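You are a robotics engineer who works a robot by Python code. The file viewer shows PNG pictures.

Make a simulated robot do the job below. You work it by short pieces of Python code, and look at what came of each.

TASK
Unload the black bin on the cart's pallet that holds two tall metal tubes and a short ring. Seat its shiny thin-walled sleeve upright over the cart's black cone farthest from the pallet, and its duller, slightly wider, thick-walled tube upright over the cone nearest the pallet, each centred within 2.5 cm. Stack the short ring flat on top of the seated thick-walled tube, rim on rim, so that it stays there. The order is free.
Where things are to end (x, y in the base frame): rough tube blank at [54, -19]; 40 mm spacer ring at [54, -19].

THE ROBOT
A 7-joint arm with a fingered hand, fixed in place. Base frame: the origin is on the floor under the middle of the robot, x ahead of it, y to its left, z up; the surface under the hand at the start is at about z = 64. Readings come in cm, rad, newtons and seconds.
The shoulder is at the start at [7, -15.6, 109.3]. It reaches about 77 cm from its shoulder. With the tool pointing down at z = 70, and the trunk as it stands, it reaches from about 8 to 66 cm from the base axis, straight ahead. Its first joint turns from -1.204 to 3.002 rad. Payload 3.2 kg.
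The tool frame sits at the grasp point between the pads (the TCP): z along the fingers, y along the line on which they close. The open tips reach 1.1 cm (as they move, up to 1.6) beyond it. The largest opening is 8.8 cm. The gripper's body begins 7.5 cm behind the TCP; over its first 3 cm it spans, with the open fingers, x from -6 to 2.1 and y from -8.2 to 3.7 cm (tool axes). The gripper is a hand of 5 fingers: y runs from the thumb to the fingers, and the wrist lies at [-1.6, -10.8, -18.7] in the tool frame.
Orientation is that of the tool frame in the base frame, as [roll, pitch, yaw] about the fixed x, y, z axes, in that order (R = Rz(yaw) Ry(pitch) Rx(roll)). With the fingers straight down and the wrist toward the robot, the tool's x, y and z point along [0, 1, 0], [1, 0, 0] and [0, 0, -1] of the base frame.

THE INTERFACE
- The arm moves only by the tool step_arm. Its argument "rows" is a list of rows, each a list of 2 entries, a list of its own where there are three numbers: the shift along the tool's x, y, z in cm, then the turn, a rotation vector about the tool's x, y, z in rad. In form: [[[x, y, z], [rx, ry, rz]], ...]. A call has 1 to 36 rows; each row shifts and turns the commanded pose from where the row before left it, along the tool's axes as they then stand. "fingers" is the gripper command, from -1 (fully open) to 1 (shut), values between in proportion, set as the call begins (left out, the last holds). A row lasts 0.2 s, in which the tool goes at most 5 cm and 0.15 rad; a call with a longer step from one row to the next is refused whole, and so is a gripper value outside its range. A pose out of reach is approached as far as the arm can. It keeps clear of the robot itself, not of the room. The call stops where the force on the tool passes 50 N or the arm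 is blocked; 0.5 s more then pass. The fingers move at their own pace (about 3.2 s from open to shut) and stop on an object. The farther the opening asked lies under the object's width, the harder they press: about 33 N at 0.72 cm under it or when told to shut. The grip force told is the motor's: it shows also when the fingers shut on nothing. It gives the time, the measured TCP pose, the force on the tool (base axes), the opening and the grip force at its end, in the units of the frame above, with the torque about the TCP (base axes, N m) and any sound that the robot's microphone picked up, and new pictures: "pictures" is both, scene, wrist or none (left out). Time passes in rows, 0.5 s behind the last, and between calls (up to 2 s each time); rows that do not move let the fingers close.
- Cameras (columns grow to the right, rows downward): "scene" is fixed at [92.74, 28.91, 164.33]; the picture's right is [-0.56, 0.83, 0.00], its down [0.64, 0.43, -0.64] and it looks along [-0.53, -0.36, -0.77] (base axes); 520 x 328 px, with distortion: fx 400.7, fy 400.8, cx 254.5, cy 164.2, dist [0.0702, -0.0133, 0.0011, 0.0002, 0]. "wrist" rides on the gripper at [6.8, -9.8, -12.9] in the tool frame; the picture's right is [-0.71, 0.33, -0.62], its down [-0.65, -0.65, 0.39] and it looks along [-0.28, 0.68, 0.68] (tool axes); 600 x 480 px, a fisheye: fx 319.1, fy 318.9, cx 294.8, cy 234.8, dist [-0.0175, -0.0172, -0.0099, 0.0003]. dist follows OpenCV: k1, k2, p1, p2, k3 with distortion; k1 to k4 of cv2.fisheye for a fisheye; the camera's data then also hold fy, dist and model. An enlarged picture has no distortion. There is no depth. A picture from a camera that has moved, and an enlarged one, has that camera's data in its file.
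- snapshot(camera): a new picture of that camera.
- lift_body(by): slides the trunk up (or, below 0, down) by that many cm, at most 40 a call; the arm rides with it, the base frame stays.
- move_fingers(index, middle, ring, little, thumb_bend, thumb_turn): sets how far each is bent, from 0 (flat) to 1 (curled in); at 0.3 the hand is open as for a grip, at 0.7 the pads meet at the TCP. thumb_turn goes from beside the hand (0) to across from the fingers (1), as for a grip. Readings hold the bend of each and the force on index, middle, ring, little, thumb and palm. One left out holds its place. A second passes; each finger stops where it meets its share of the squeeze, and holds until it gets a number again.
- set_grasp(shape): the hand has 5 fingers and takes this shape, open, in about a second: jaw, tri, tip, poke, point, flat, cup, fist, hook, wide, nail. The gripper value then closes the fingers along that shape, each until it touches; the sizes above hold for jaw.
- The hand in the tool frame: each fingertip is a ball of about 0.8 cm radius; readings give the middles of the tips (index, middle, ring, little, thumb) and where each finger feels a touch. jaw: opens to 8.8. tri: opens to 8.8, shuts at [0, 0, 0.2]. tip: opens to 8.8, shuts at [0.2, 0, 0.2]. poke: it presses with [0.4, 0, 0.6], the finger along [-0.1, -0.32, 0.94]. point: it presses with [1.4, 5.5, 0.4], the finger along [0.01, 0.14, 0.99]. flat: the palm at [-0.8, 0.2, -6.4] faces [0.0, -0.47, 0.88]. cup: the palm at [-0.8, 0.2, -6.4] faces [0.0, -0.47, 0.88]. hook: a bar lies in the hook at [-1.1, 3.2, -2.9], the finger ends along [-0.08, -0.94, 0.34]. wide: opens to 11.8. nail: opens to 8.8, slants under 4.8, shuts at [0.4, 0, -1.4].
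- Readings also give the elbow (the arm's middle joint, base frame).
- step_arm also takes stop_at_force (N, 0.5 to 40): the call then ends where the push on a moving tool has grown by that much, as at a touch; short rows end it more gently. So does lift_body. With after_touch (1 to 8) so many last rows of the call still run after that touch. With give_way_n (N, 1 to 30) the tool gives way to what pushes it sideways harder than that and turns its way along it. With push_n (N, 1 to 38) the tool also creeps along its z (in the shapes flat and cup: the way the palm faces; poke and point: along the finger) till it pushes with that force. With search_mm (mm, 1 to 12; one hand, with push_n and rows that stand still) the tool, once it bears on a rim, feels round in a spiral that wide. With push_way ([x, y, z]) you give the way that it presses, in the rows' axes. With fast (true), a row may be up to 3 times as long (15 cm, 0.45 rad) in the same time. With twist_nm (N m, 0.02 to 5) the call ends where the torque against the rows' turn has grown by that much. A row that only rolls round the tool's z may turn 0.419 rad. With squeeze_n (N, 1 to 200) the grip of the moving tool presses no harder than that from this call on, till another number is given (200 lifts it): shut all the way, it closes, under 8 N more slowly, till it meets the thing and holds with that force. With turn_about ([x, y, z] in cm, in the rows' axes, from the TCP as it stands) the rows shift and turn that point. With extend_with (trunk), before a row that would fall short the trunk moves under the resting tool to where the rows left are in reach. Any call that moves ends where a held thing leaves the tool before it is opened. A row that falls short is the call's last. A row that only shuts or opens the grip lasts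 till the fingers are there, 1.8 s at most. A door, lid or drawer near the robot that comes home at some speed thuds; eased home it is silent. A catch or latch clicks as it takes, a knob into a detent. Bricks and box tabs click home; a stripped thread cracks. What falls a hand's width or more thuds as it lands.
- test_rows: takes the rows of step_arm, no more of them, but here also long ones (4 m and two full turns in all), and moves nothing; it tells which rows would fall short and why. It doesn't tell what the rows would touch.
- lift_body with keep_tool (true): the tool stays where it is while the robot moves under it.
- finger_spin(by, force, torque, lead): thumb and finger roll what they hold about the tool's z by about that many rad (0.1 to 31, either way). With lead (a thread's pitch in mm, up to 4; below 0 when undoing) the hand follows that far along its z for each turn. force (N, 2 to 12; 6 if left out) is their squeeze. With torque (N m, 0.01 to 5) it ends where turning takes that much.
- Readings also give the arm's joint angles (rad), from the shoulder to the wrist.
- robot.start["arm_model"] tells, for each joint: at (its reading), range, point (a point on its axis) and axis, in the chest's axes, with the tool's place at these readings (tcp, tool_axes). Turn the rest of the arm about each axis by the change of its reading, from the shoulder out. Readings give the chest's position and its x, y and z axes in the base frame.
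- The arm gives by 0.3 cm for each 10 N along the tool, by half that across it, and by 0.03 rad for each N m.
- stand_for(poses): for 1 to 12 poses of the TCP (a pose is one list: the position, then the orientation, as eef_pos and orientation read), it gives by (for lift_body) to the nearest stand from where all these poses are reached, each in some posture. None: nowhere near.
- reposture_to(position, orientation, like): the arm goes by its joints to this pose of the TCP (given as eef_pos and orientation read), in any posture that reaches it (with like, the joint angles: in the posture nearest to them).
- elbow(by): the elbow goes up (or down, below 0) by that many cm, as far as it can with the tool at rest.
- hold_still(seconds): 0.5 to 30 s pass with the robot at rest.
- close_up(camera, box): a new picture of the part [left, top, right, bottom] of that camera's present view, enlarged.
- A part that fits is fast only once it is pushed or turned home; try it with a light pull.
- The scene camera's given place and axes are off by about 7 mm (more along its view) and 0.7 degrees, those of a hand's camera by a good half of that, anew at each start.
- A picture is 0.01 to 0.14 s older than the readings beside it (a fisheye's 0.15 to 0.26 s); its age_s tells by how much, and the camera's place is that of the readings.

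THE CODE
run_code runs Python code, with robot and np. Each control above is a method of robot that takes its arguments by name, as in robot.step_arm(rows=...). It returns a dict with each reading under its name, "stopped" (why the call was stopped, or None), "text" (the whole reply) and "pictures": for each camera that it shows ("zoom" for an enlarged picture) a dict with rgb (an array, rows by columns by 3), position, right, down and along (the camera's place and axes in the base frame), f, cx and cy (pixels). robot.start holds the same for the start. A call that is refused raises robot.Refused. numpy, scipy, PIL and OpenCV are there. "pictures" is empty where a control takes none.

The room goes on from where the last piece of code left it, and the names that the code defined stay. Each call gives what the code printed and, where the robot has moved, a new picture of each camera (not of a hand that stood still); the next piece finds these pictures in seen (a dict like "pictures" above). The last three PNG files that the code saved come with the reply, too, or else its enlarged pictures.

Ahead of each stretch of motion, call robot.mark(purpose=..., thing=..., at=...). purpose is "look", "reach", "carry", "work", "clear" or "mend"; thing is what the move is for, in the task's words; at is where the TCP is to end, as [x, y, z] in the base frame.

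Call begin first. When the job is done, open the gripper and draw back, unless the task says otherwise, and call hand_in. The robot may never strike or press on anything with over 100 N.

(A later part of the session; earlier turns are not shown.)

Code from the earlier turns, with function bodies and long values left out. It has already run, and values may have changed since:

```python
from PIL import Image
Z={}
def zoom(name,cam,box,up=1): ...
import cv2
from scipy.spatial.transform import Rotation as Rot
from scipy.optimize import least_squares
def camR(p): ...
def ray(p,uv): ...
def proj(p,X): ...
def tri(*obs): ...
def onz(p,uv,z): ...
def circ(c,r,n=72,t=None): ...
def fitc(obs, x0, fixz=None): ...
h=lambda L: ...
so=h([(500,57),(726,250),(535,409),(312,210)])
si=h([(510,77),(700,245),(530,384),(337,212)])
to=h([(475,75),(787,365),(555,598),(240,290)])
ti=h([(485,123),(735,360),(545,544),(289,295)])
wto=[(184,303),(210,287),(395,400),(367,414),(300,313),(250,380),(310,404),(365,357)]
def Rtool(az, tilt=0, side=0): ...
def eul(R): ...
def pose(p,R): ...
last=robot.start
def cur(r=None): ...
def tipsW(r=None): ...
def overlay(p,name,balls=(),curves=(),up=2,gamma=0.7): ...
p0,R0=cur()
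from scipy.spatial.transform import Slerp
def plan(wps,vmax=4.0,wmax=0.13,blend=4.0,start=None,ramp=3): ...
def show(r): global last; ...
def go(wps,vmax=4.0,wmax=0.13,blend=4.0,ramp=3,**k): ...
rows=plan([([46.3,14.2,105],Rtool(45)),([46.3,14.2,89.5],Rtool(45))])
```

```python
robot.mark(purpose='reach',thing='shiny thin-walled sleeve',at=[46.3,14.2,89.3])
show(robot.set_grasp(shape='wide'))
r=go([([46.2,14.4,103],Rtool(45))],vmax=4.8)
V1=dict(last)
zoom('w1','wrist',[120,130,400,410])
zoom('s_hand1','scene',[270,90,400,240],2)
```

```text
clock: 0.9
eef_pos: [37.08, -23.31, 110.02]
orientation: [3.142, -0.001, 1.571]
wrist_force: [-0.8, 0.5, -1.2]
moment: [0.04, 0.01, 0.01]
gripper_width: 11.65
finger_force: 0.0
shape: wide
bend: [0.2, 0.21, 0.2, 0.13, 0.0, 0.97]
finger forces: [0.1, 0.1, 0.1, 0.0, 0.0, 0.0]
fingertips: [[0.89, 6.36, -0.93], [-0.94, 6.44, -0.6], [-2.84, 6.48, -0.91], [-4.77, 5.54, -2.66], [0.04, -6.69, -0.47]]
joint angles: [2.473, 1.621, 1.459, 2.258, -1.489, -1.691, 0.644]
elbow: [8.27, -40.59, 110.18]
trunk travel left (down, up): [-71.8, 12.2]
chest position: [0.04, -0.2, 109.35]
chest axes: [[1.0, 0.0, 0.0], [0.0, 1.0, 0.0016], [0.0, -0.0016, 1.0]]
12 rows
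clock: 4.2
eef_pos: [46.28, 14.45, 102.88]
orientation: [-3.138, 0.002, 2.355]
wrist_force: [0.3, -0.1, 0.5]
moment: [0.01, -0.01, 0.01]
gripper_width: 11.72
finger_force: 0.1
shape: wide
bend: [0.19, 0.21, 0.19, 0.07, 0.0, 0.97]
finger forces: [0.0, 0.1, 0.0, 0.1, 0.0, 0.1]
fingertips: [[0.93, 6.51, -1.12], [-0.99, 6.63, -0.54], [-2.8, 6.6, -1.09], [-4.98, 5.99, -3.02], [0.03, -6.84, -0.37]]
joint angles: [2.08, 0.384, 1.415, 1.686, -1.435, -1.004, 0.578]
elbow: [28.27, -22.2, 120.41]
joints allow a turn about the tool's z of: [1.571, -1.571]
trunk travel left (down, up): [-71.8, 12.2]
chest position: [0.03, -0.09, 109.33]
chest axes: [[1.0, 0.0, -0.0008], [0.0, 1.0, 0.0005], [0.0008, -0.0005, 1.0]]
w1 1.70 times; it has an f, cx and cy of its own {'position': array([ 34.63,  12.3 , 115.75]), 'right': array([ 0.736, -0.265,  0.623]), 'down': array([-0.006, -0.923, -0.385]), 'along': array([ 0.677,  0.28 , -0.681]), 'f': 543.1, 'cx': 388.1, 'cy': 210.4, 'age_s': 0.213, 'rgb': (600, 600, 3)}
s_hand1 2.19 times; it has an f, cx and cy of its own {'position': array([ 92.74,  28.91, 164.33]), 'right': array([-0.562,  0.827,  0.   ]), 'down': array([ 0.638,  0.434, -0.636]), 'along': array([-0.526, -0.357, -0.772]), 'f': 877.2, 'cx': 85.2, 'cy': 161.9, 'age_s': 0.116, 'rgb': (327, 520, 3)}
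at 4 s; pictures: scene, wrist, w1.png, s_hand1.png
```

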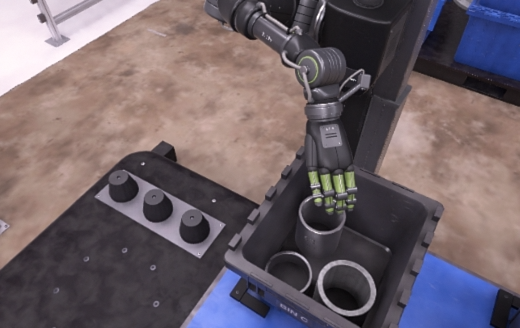

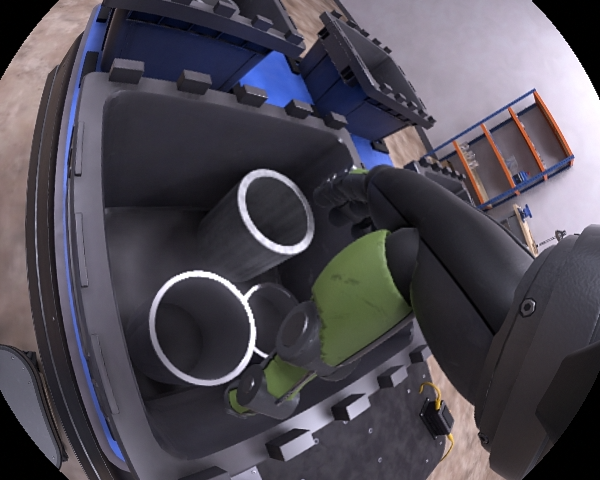

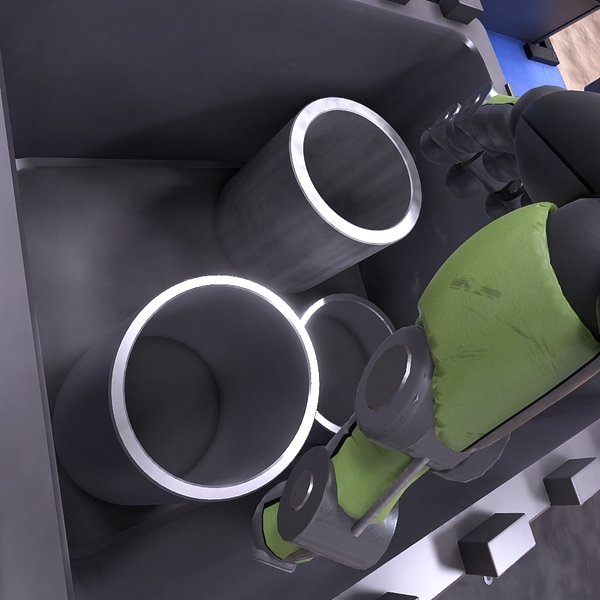

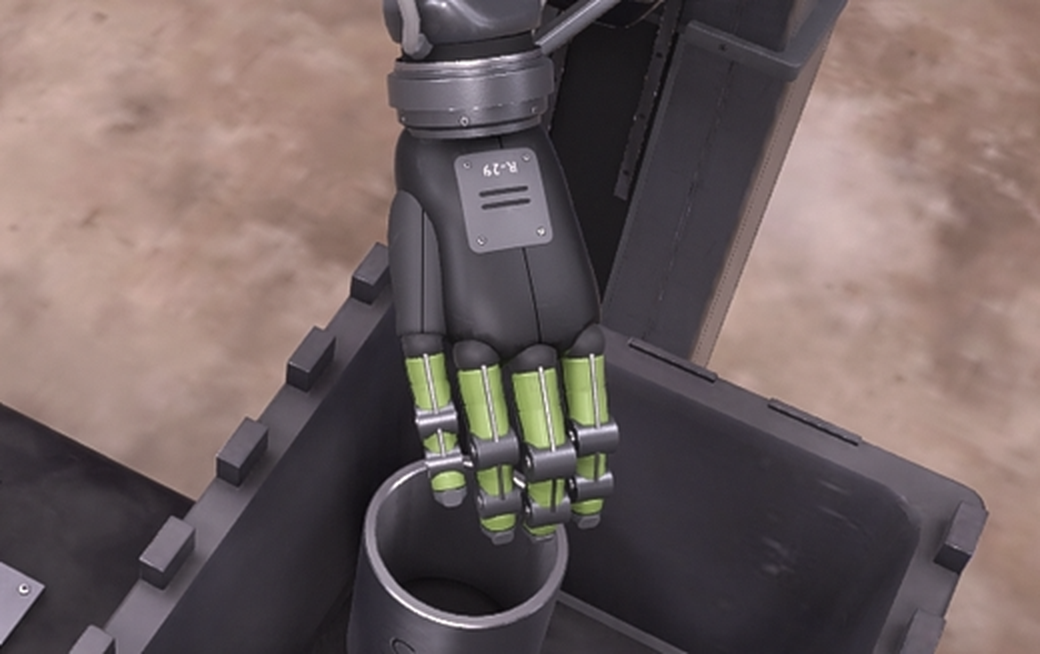

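```python
from scipy.ndimage import map_coordinates,gaussian_filter
def snap(p,c,r,sign,w=0.35,n=90,tr=None):
    g=gaussian_filter(p['rgb'].astype(float).mean(2),0.7); out=[]
    dr=np.linspace(-w,w,57)
    for t in (np.linspace(0,2*np.pi,n,endpoint=False) if tr is None else np.radians(np.linspace(*tr,n))):
        X=np.c_[c[0]+(r+dr)*np.cos(t),c[1]+(r+dr)*np.sin(t),np.full(len(dr),c[2])]; u=proj(p,X)
        if u.min()<1 or u[:,0].max()>g.shape[1]-2 or u[:,1].max()>g.shape[0]-2: continue
        v=np.gradient(gaussian_filter(map_coordinates(g,[u[:,1],u[:,0]],order=1),2))*sign; i=v.argmax()
        if 2<i<54: out.append(np.r_[u[i],v[i]])
    out=np.array(out); return out[out[:,2]>0.3*np.median(out[:,2]),:2]
def fitz(p,pts,z,x0):
    X=onz(p,pts,z); r=least_squares(lambda x:np.hypot(X[:,0]-x[0],X[:,1]-x[1])-x[2],x0,loss='cauchy',f_scale=0.03)
    return r.x,pts[abs(r.fun)<0.06]
def edge(p,seed,z,sign,**k):
    X=onz(p,seed,z); A=np.c_[2*X[:,:2],np.ones(len(X))]; s=np.linalg.lstsq(A,(X[:,:2]**2).sum(1),rcond=None)[0]; x=np.r_[s[:2],np.sqrt(s[2]+s[:2]@s[:2])]
    for w in (0.3,0.2):
        x,pts=fitz(p,snap(p,[x[0],x[1],z],x[2],sign,w=w,**k),z,x)
    print(x,len(pts)); return pts
E={}
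E['w1','so']=edge(Z['w1'],[(108,400),(218,276),(319,385),(210,502)],91,-1)
E['w1','si']=edge(Z['w1'],[(124,395),(218,284),(310,385),(212,486)],91,1)
E['w1','to']=edge(Z['w1'],[(289,145),(330,97),(421,195),(378,245)],91,-1)
E['w1','ti']=edge(Z['w1'],[(303,148),(335,110),(412,192),(378,231)],91,1)
E['s_sleeve','so']=edge(Z['s_sleeve'],so,91,-1);E['s_tube','to']=edge(Z['s_tube'],to,91,-1)
E['s_sleeve','si']=edge(Z['s_sleeve'],si,91,1);E['s_tube','ti']=edge(Z['s_tube'],ti,91,1)
E['w_tubes','to']=edge(Z['w_tubes'],wto,91,-1)
zoom('w1f','wrist',[300,145,400,245]); overlay(Z['w1f'],'o1',tipsW(),gamma=0.55)
zoom('s1f','scene',[300,160,370,222]); overlay(Z['s1f'],'o2',tipsW())
```

```text
[46.131 14.166  4.963] 88
[46.099 14.214  4.462] 62
[57.92  25.611  5.375] 75
[57.824 25.567  4.423] 83
[45.921 14.62   5.001] 78
[57.631 25.928  5.348] 90
[45.918 14.606  4.4  ] 78
[57.706 25.927  4.43 ] 78
[58.192 26.178  5.526] 68
w1f 5.57 times; it has an f, cx and cy of its own {'position': array([ 34.63,  12.3 , 115.75]), 'right': array([ 0.736, -0.265,  0.623]), 'down': array([-0.006, -0.923, -0.385]), 'along': array([ 0.677,  0.28 , -0.681]), 'f': 1778.8, 'cx': -28.8, 'cy': 539.0, 'age_s': 0.213, 'rgb': (600, 600, 3)}
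s1f 5.30 times; it has an f, cx and cy of its own {'position': array([ 92.74,  28.91, 164.33]), 'right': array([-0.562,  0.827,  0.   ]), 'down': array([ 0.638,  0.434, -0.636]), 'along': array([-0.526, -0.357, -0.772]), 'f': 2122.7, 'cx': -164.6, 'cy': 22.0, 'age_s': 0.116, 'rgb': (327, 520, 3)}
at 4 s; pictures: o1.png, s1f.png, o2.png
```

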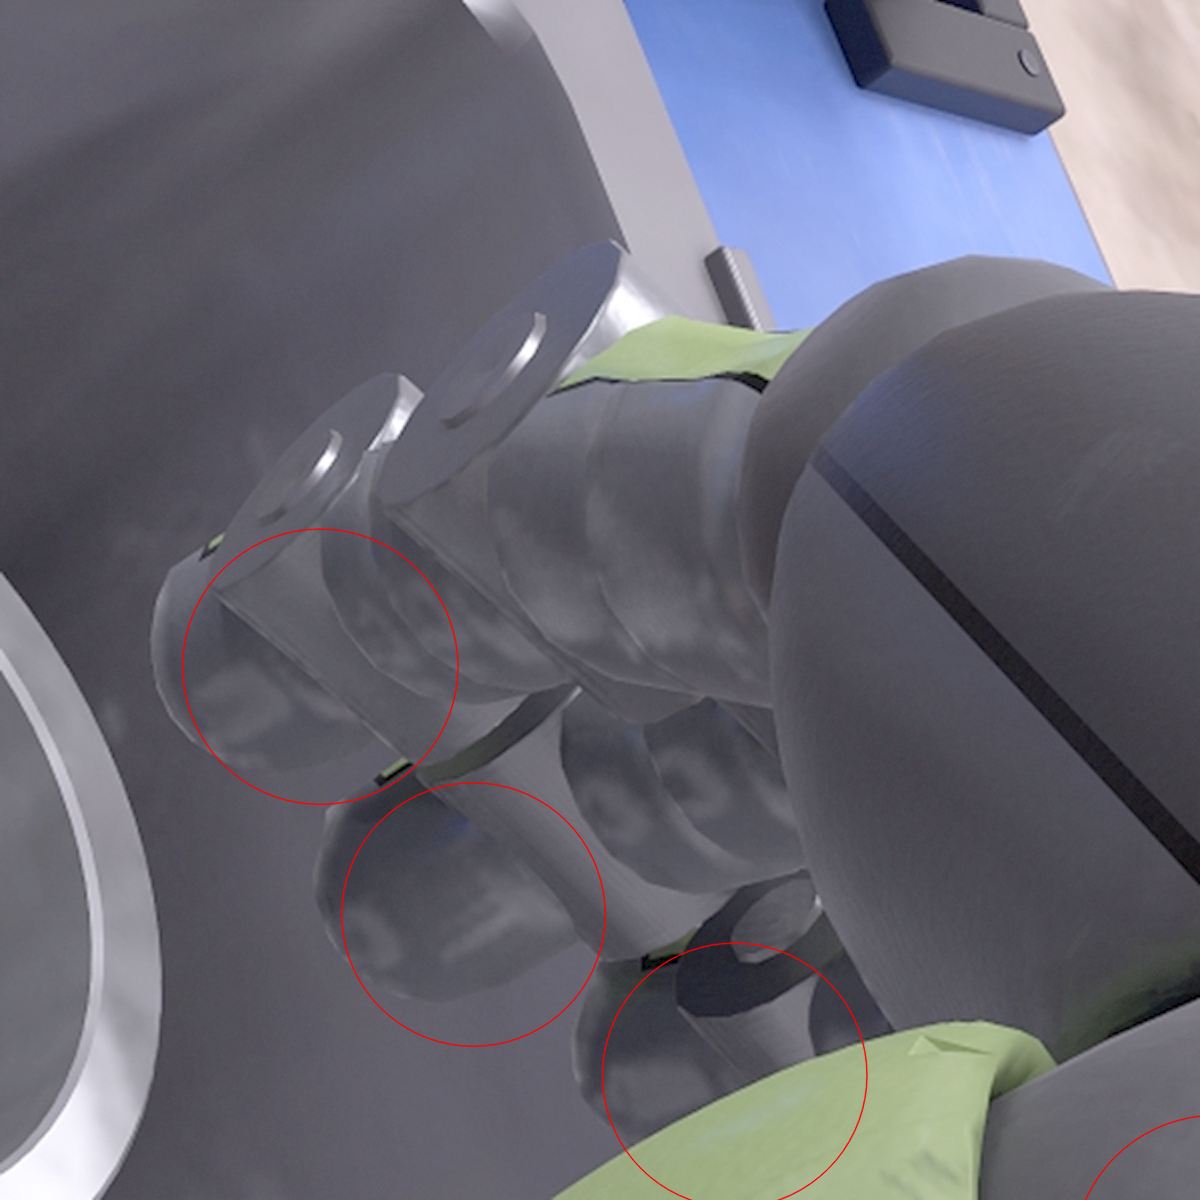

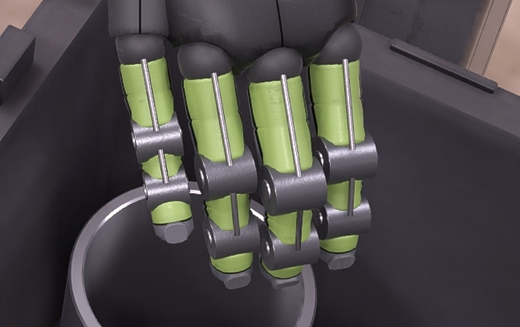

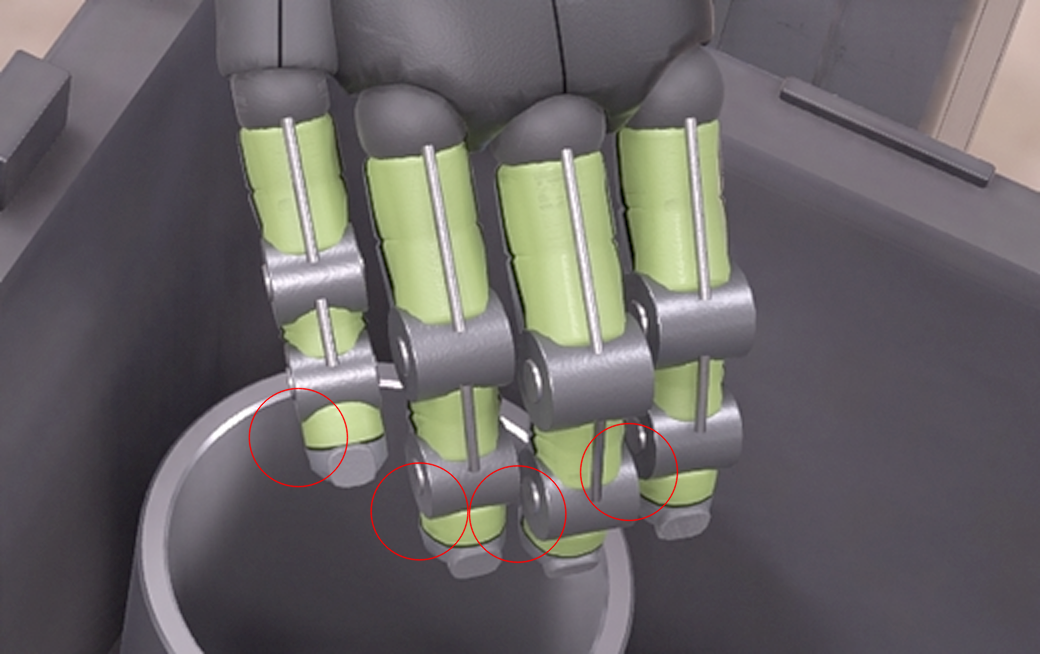

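```python
Rs=Rtool(45)
r=go([([45.99,14.35,93],Rs)],vmax=3)
r=go([([45.99,14.35,89.9],Rs)],vmax=0.5,ramp=0,stop_at_force=6)
V2=dict(last)
zoom('w2','wrist',[150,130,420,420])
overlay(Z['w2'],'o1',tipsW(),[circ([46.12,14.19,91],5),circ([46.12,14.19,91],4.4)])
zoom('s2','scene',[280,140,380,250],2)
```

```text
7 rows
clock: 6.0
eef_pos: [46.04, 14.47, 93.24]
orientation: [3.138, 0.003, 2.357]
wrist_force: [-0.4, 0.2, 0.3]
moment: [0.02, -0.02, 0.01]
gripper_width: 11.72
finger_force: 0.0
shape: wide
bend: [0.19, 0.21, 0.19, 0.07, 0.0, 0.97]
finger forces: [0.0, 0.0, 0.0, 0.0, 0.0, 0.0]
fingertips: [[0.93, 6.51, -1.12], [-0.99, 6.63, -0.54], [-2.8, 6.6, -1.09], [-4.98, 5.99, -3.02], [0.03, -6.84, -0.37]]
joint angles: [1.977, 0.379, 1.248, 1.799, -1.676, -0.808, 0.754]
elbow: [29.52, -22.55, 118.1]
joints allow a turn about the tool's z of: [1.745, -1.745]
trunk travel left (down, up): [-71.8, 12.2]
chest position: [0.14, 0.01, 109.36]
chest axes: [[1.0, 0.0, -0.0009], [0.0, 1.0, 0.0005], [0.0009, -0.0005, 1.0]]
7 rows
clock: 7.9
eef_pos: [46.14, 14.28, 89.92]
orientation: [-3.136, 0.0, 2.356]
wrist_force: [0.2, 0.5, 0.0]
moment: [0.0, -0.01, 0.02]
gripper_width: 11.72
finger_force: 0.1
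shape: wide
bend: [0.19, 0.21, 0.19, 0.07, 0.0, 0.97]
finger forces: [0.0, 0.1, 0.1, 0.0, 0.1, 0.1]
fingertips: [[0.93, 6.51, -1.12], [-0.99, 6.63, -0.54], [-2.8, 6.6, -1.09], [-4.98, 5.99, -3.02], [0.03, -6.84, -0.37]]
joint angles: [1.922, 0.37, 1.206, 1.799, -1.756, -0.768, 0.796]
elbow: [29.81, -22.1, 116.58]
joints allow a turn about the tool's z of: [1.92, -1.745]
trunk travel left (down, up): [-71.8, 12.2]
chest position: [0.1, 0.02, 109.25]
chest axes: [[1.0, 0.0, -0.0008], [0.0, 1.0, 0.0006], [0.0008, -0.0006, 1.0]]
w2 1.70 times; it has an f, cx and cy of its own {'position': array([ 34.38,  12.27, 102.79]), 'right': array([ 0.737, -0.265,  0.622]), 'down': array([-0.006, -0.923, -0.386]), 'along': array([ 0.676,  0.281, -0.681]), 'f': 543.1, 'cx': 324.6, 'cy': 201.4, 'age_s': 0.22, 'rgb': (600, 600, 3)}
s2 2.99 times; it has an f, cx and cy of its own {'position': array([ 92.74,  28.91, 164.33]), 'right': array([-0.562,  0.827,  0.   ]), 'down': array([ 0.638,  0.434, -0.636]), 'along': array([-0.526, -0.357, -0.772]), 'f': 1196.7, 'cx': 35.9, 'cy': 72.1, 'age_s': 0.122, 'rgb': (327, 520, 3)}
at 8 s; pictures: scene, wrist, w2.png, o1.png, s2.png
```

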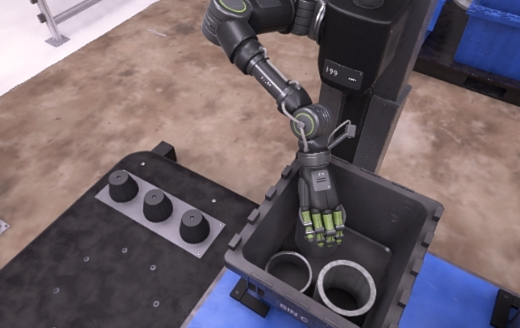

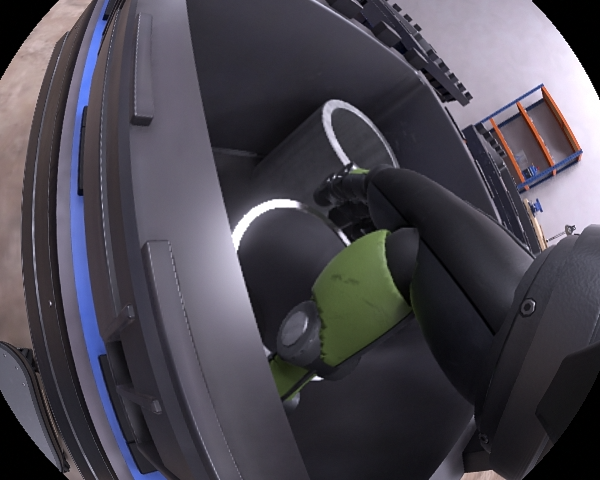

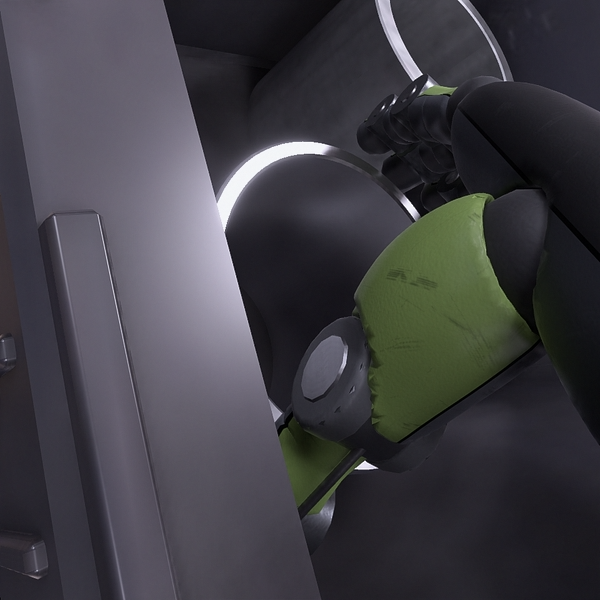

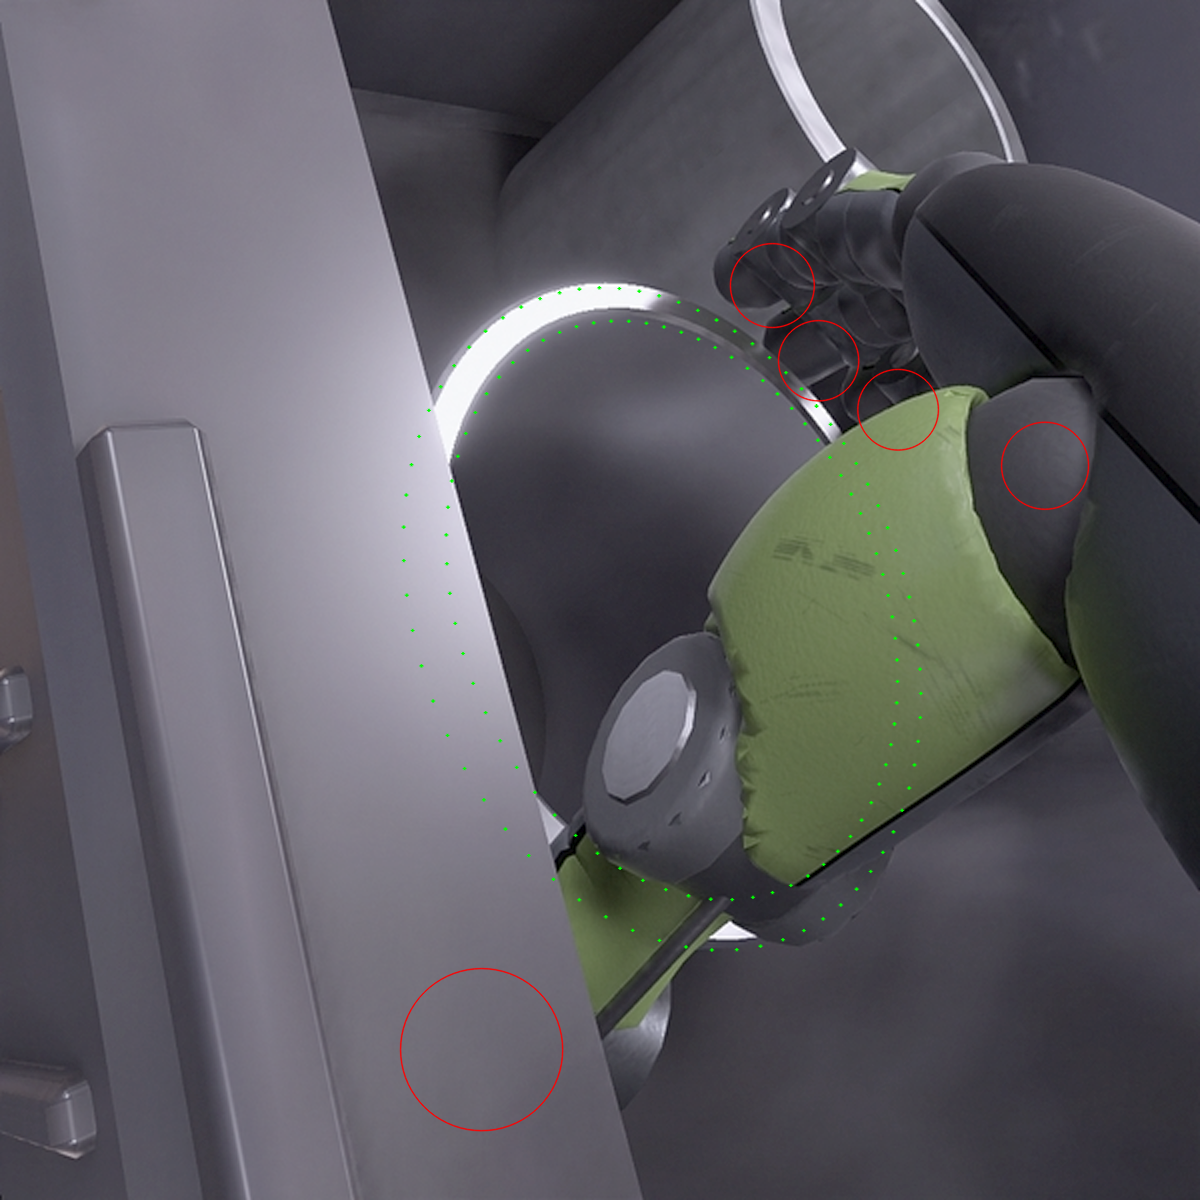

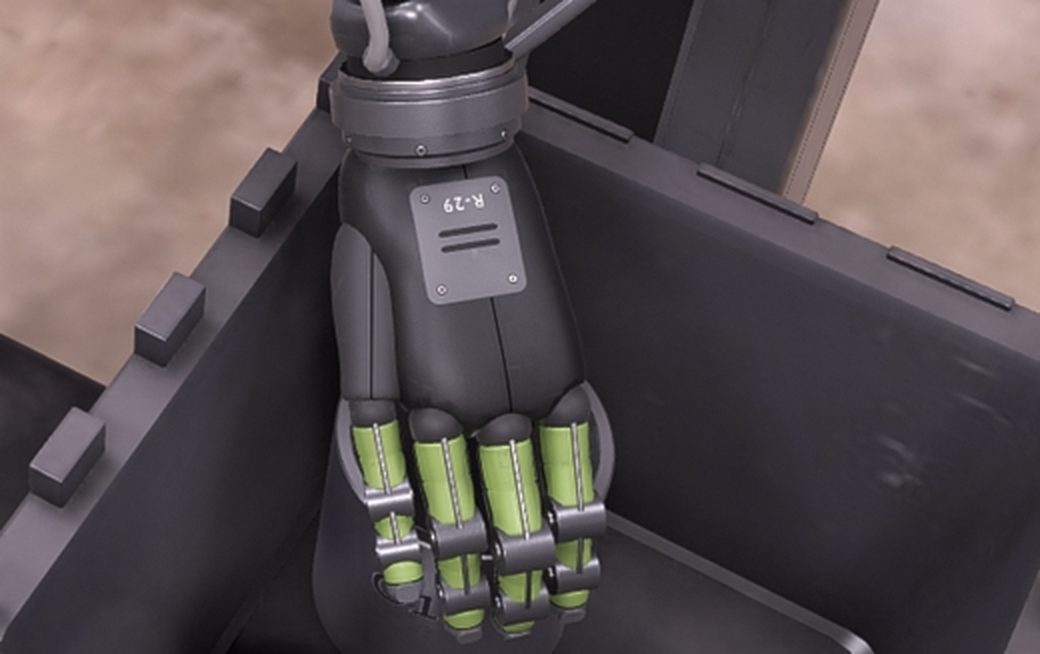

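```python
show(robot.move_fingers(index=0.42,middle=0.42,ring=0.44,thumb_bend=0.38))
zoom('w3','wrist',[150,130,420,420])
overlay(Z['w3'],'o1',tipsW(),[circ([46.12,14.19,91],5)])
```

```text
clock: 9.2
eef_pos: [46.29, 14.33, 90.05]
orientation: [3.135, -0.001, 2.357]
wrist_force: [1.7, 1.5, 2.8]
mean force: [0.96, 0.62, 1.29]
moment: [0.15, -0.13, 0.0]
gripper_width: 10.44
finger_force: 23.1
shape: fingers
bend: [0.29, 0.37, 0.43, 0.07, 0.16, 0.93]
finger forces: [6.4, 9.9, 9.5, 0.0, 20.7, 0.1]
fingertips: [[0.96, 5.08, -0.24], [-0.89, 4.49, 0.18], [-2.88, 3.85, -0.02], [-4.98, 5.99, -3.02], [0.39, -6.8, -0.32]]
touch: [[0.81, 3.92, -1.22], [-0.73, 3.95, 0.18], [-2.41, 3.47, 0.02], -, [0.26, -6.07, -1.32]]
joint angles: [1.922, 0.375, 1.206, 1.806, -1.77, -0.759, 0.805]
elbow: [30.17, -21.95, 116.39]
trunk travel left (down, up): [-71.8, 12.2]
chest position: [0.11, 0.03, 109.25]
chest axes: [[1.0, 0.0, -0.0009], [0.0, 1.0, 0.0005], [0.0009, -0.0005, 1.0]]
w3 1.70 times; it has an f, cx and cy of its own {'position': array([ 34.38,  12.05, 102.82]), 'right': array([ 0.734, -0.266,  0.625]), 'down': array([ 0.   , -0.92 , -0.392]), 'along': array([ 0.68 ,  0.288, -0.675]), 'f': 543.1, 'cx': 324.6, 'cy': 201.4, 'age_s': 0.224, 'rgb': (600, 600, 3)}
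at 9 s; pictures: scene, wrist, w3.png, o1.png
```

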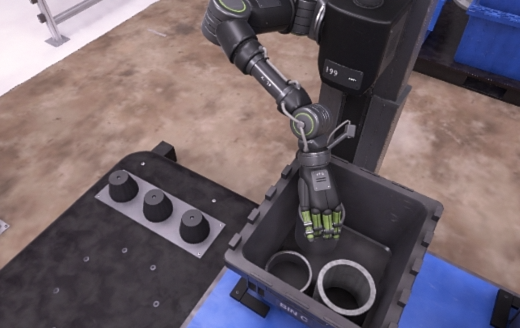

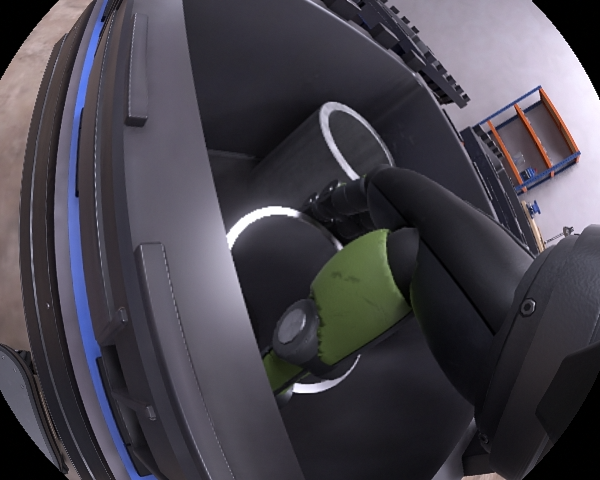

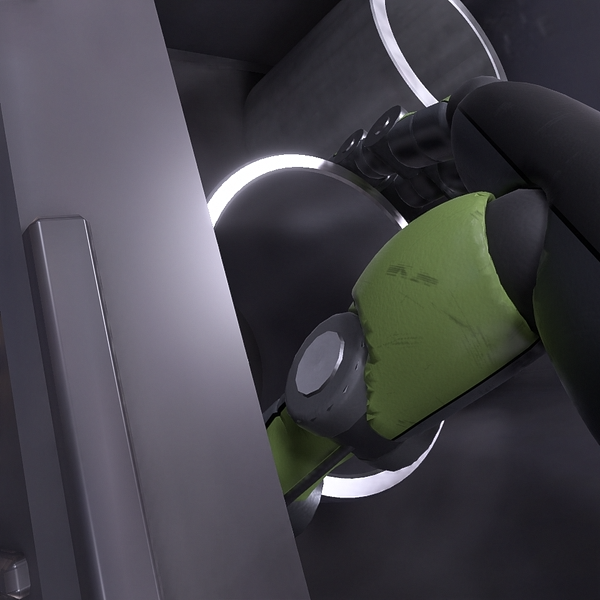

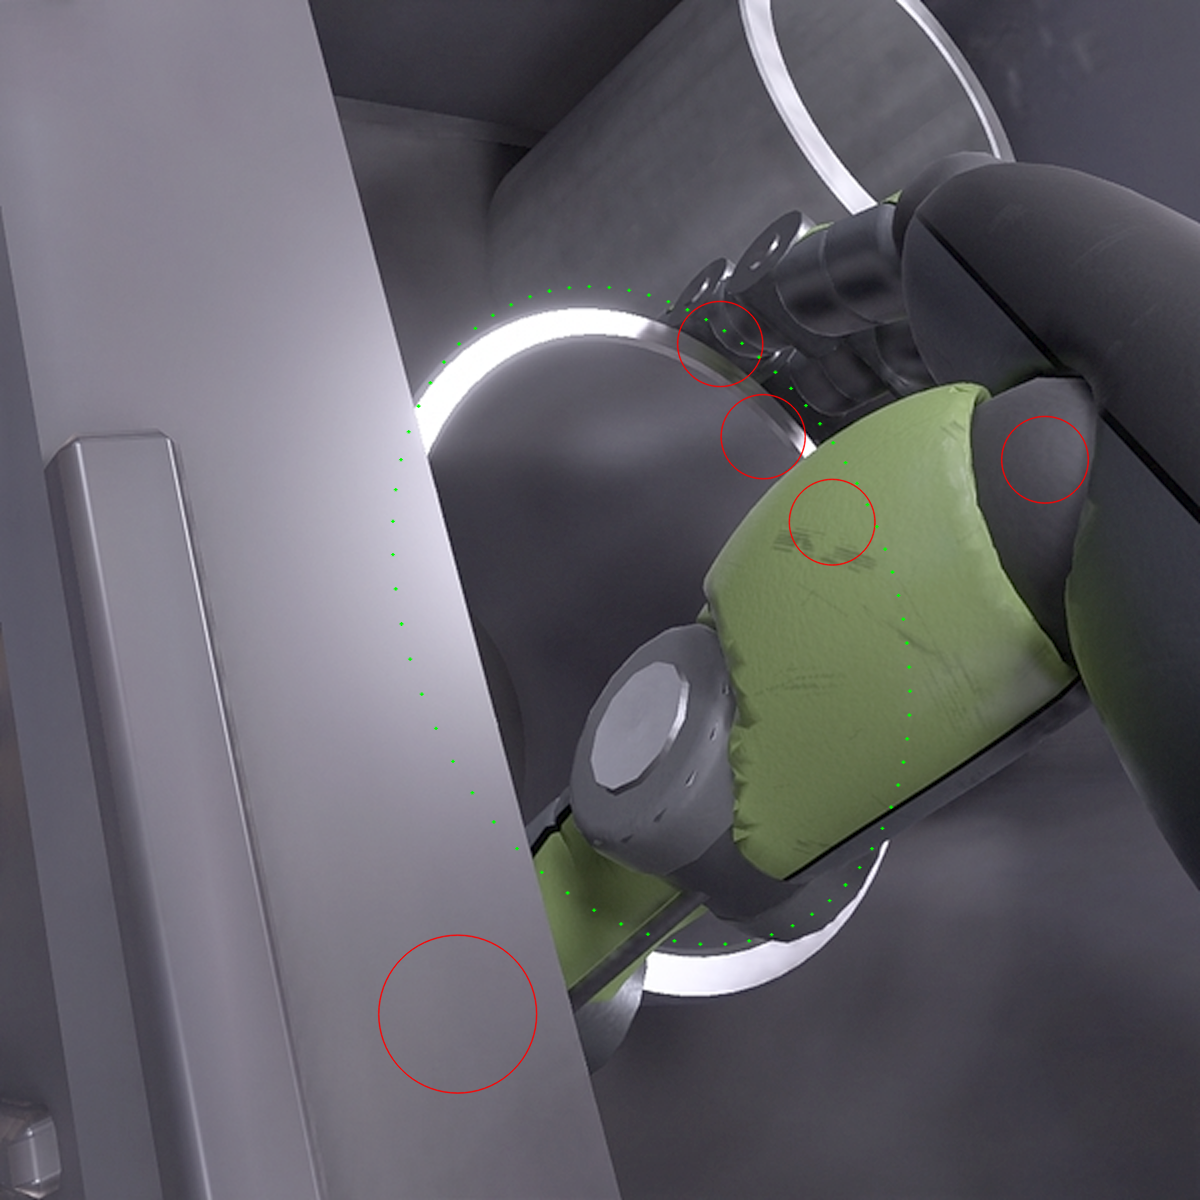

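```python
robot.mark(purpose='carry',thing='shiny thin-walled sleeve',at=[56.8,-44.3,74.5])
r=go([([46.6,14.7,92.5],Rs)],vmax=1.0,ramp=1)
zoom('w4','wrist',[150,130,420,420])
```

```text
4 rows
clock: 10.6
eef_pos: [46.36, 14.67, 92.48]
orientation: [-3.135, -0.006, 2.357]
wrist_force: [0.4, 0.6, 2.4]
moment: [0.03, -0.05, 0.03]
gripper_width: 8.23
finger_force: 1.1
shape: fingers
bend: [0.4, 0.43, 0.44, 0.07, 0.16, 0.96]
finger forces: [0.1, 2.1, 0.0, 0.0, 0.0, 0.1]
fingertips: [[0.84, 4.22, 0.11], [-1.07, 3.67, 0.37], [-2.68, 3.72, 0.05], [-4.98, 5.99, -3.02], [0.06, -5.5, 0.12]]
touch: [-, [-0.96, 3.69, 1.16], -, -, -]
joint angles: [1.958, 0.363, 1.244, 1.772, -1.665, -0.805, 0.737]
elbow: [29.71, -22.13, 117.81]
joints allow a turn about the tool's z of: [1.745, -1.571]
trunk travel left (down, up): [-71.8, 12.2]
chest position: [0.07, 0.02, 109.26]
chest axes: [[1.0, 0.0, -0.0005], [0.0, 1.0, 0.0005], [0.0005, -0.0005, 1.0]]
stopped in row 4: the held thing left the tool; the commanded pose is now the measured one
w4 1.70 times; it has an f, cx and cy of its own {'position': array([ 34.65,  12.56, 105.37]), 'right': array([ 0.741, -0.265,  0.618]), 'down': array([-0.007, -0.922, -0.387]), 'along': array([ 0.672,  0.283, -0.684]), 'f': 543.1, 'cx': 324.6, 'cy': 201.4, 'age_s': 0.226, 'rgb': (600, 600, 3)}
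at 11 s; pictures: scene, wrist, w4.png
```

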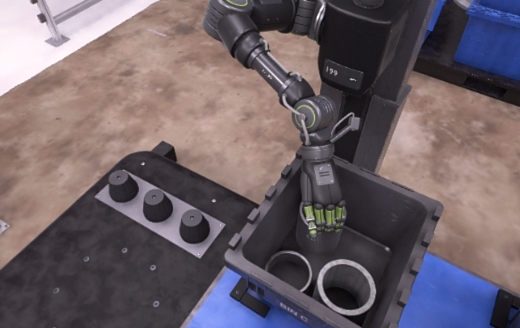

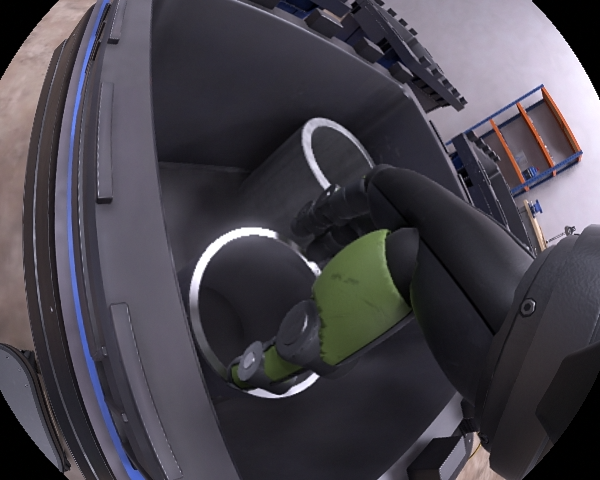

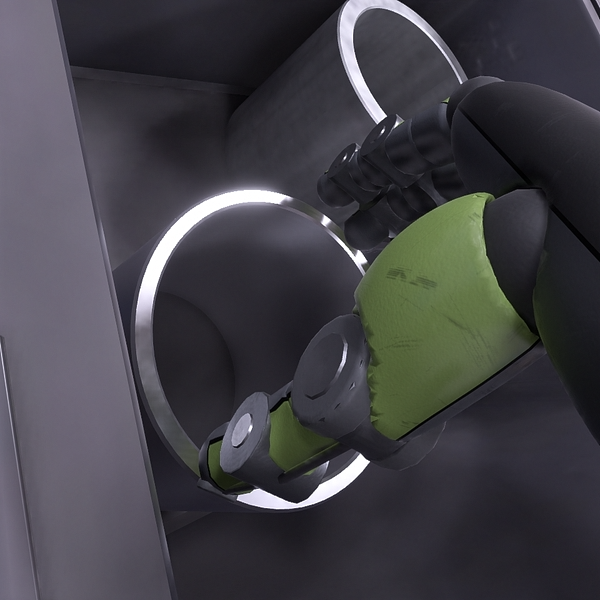

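```python
r=robot.snapshot(camera='wrist'); print(r.keys(), r['text'])
zoom('w4','wrist',[150,130,420,420]); V4=dict(last)
E['w4','so']=edge(Z['w4'],[(133,330),(250,190),(350,240),(285,510)],91.2,-1)
E['w4','si']=edge(Z['w4'],[(153,330),(252,203),(345,247),(200,452)],91.2,1)
for k in ['so','si','to','ti']:
    print(k,fitz(Z['w1'],E['w1',k],91.2,[46,14,5] if k[0]=='s' else [58,25,5])[0])
overlay(Z['w4'],'o1',tipsW(),[circ([46.12,14.19,91.2],5)])
zoom('s2','scene',[270,150,390,280],2)
```

```text
dict_keys(['stopped', 'text', 'taken', 'pictures']) taken
w4 1.70 times; it has an f, cx and cy of its own {'position': array([ 34.65,  12.56, 105.37]), 'right': array([ 0.741, -0.265,  0.618]), 'down': array([-0.007, -0.922, -0.387]), 'along': array([ 0.672,  0.283, -0.684]), 'f': 543.1, 'cx': 324.6, 'cy': 201.4, 'age_s': 0.226, 'rgb': (600, 600, 3)}
[45.367 13.96   4.922] 58
[45.376 13.959  4.476] 42
so [46.038 14.151  4.923]
si [46.01  14.207  4.424]
to [57.734 25.511  5.327]
ti [57.635 25.463  4.386]
s2 2.53 times; it has an f, cx and cy of its own {'position': array([ 92.74,  28.91, 164.33]), 'right': array([-0.562,  0.827,  0.   ]), 'down': array([ 0.638,  0.434, -0.636]), 'along': array([-0.526, -0.357, -0.772]), 'f': 1015.1, 'cx': 70.0, 'cy': 35.9, 'age_s': 0.129, 'rgb': (327, 520, 3)}
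at 11 s; pictures: w4.png, o1.png, s2.png
```

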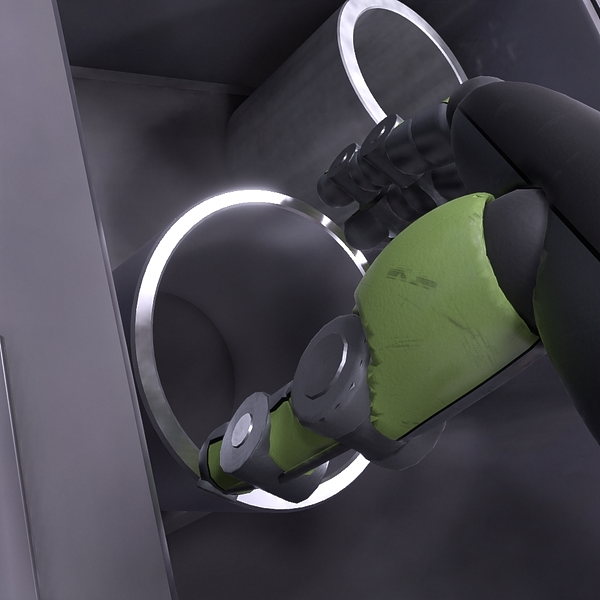

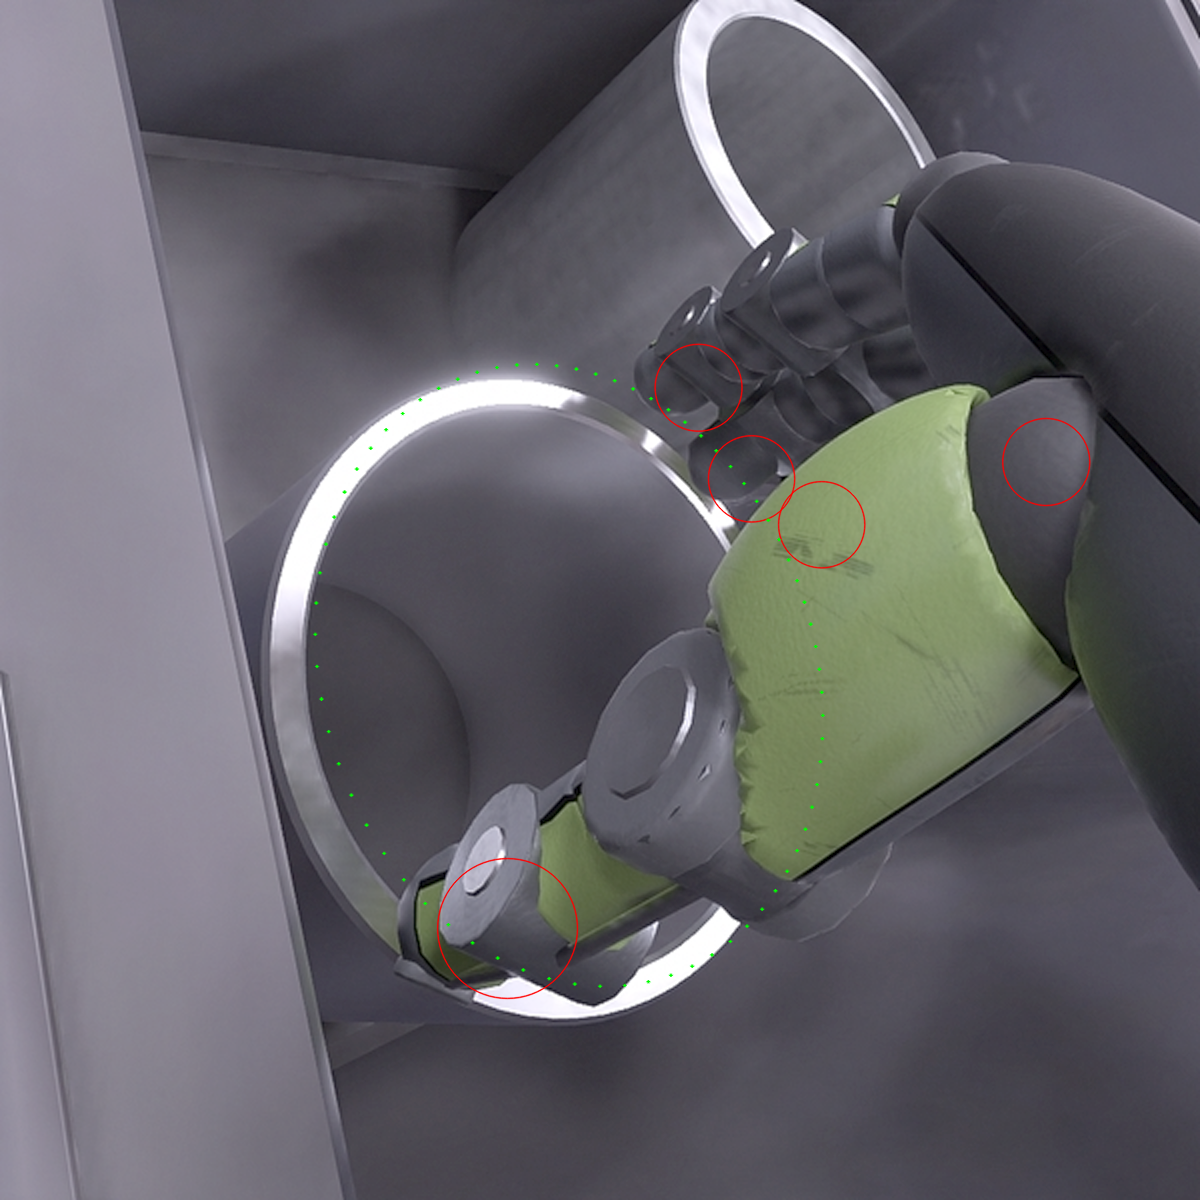

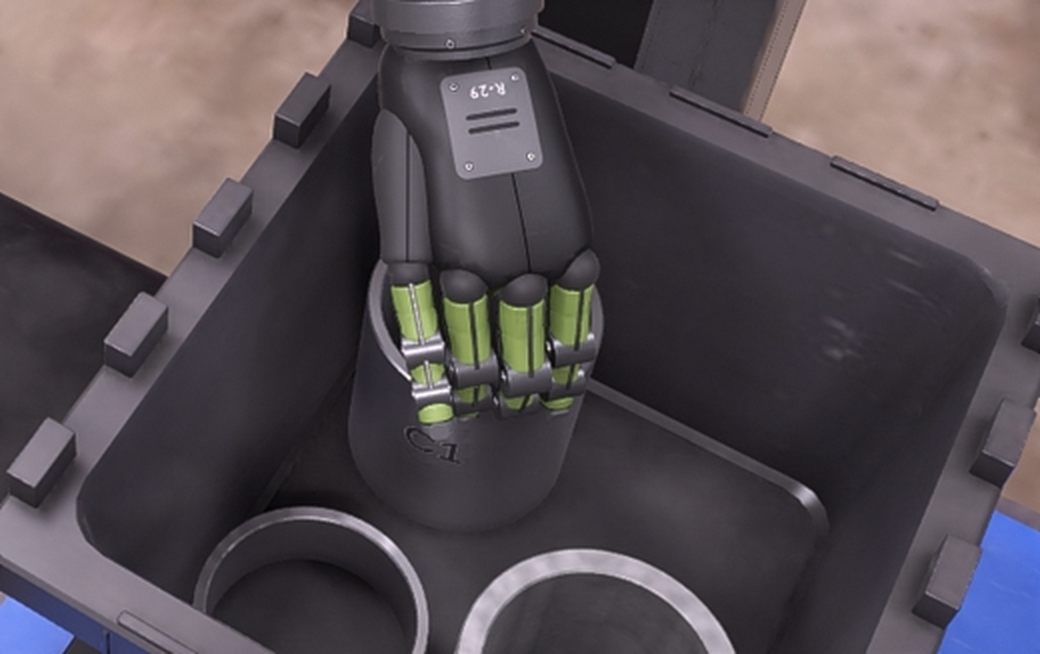

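```python
pts=edge(Z['w3'],[(212,197),(290,153),(385,190),(345,498)],91.3,-1)
robot.mark(purpose='mend',thing='shiny thin-walled sleeve',at=[49.9,18.3,86.6])
cS=np.array([45.54,13.79,91.25])
T=cS+Rs@np.array([0.1,6.3,0]); print(T)
r=go([([46.8,15.1,93.3],Rs),([T[0],T[1],93.2],Rs)],vmax=2.0,ramp=1)
show(robot.move_fingers(index=0.66,middle=0.66,ring=0.7,little=0.7,thumb_bend=0.5,thumb_turn=0.98))
V5=dict(last)
zoom('w5','wrist',[150,170,420,460])
overlay(Z['w5'],'o1',tipsW(),[circ([45.37,13.96,91.2],5)])
```

```text
[45.448 13.687  4.897] 44
[49.924 18.315 91.25 ]
4 rows
clock: 11.9
eef_pos: [49.77, 18.35, 93.1]
orientation: [-3.14, 0.004, 2.358]
wrist_force: [0.8, -0.6, 0.3]
moment: [-0.01, 0.0, -0.02]
gripper_width: 8.23
finger_force: 0.1
shape: fingers
bend: [0.4, 0.44, 0.44, 0.07, 0.15, 0.96]
finger forces: [0.1, 0.0, 0.0, 0.0, 0.1, 0.0]
fingertips: [[0.84, 4.22, 0.11], [-1.03, 3.67, 0.46], [-2.71, 3.63, 0.05], [-4.98, 5.99, -3.02], [0.06, -5.5, 0.12]]
joint angles: [1.911, 0.187, 1.271, 1.499, -1.578, -0.812, 0.613]
elbow: [31.03, -17.57, 117.16]
joints allow a turn about the tool's z of: [1.222, -1.222]
trunk travel left (down, up): [-71.8, 12.2]
chest position: [0.12, 0.06, 109.25]
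chest axes: [[1.0, 0.0, -0.001], [0.0, 1.0, 0.0002], [0.001, -0.0002, 1.0]]
clock: 13.1
eef_pos: [49.78, 18.31, 93.11]
orientation: [-3.141, 0.006, 2.358]
wrist_force: [-0.3, 0.0, 0.1]
mean force: [-0.14, 0.01, -0.14]
moment: [0.01, 0.0, 0.04]
gripper_width: 2.9
finger_force: 0.1
shape: fingers
bend: [0.65, 0.66, 0.7, 0.47, 0.54, 0.98]
finger forces: [0.0, 0.0, 0.0, 0.1, 0.1, 0.0]
fingertips: [[0.89, 1.28, 0.15], [-1.08, 1.16, 0.31], [-2.73, 0.76, -0.05], [-5.12, 3.34, -1.36], [0.25, -3.05, 0.31]]
joint angles: [1.913, 0.188, 1.269, 1.503, -1.581, -0.81, 0.618]
elbow: [30.83, -17.68, 116.42]
trunk travel left (down, up): [-71.8, 12.2]
chest position: [0.11, 0.04, 109.25]
chest axes: [[1.0, 0.0, -0.0009], [0.0, 1.0, 0.0004], [0.0009, -0.0004, 1.0]]
w5 1.56 times; it has an f, cx and cy of its own {'position': array([ 38.2 ,  16.26, 105.83]), 'right': array([ 0.734, -0.262,  0.627]), 'down': array([-0.001, -0.923, -0.385]), 'along': array([ 0.679,  0.282, -0.677]), 'f': 497.9, 'cx': 325.5, 'cy': 111.1, 'age_s': 0.238, 'rgb': (600, 600, 3)}
at 13 s; pictures: scene, wrist, w5.png, o1.png
```

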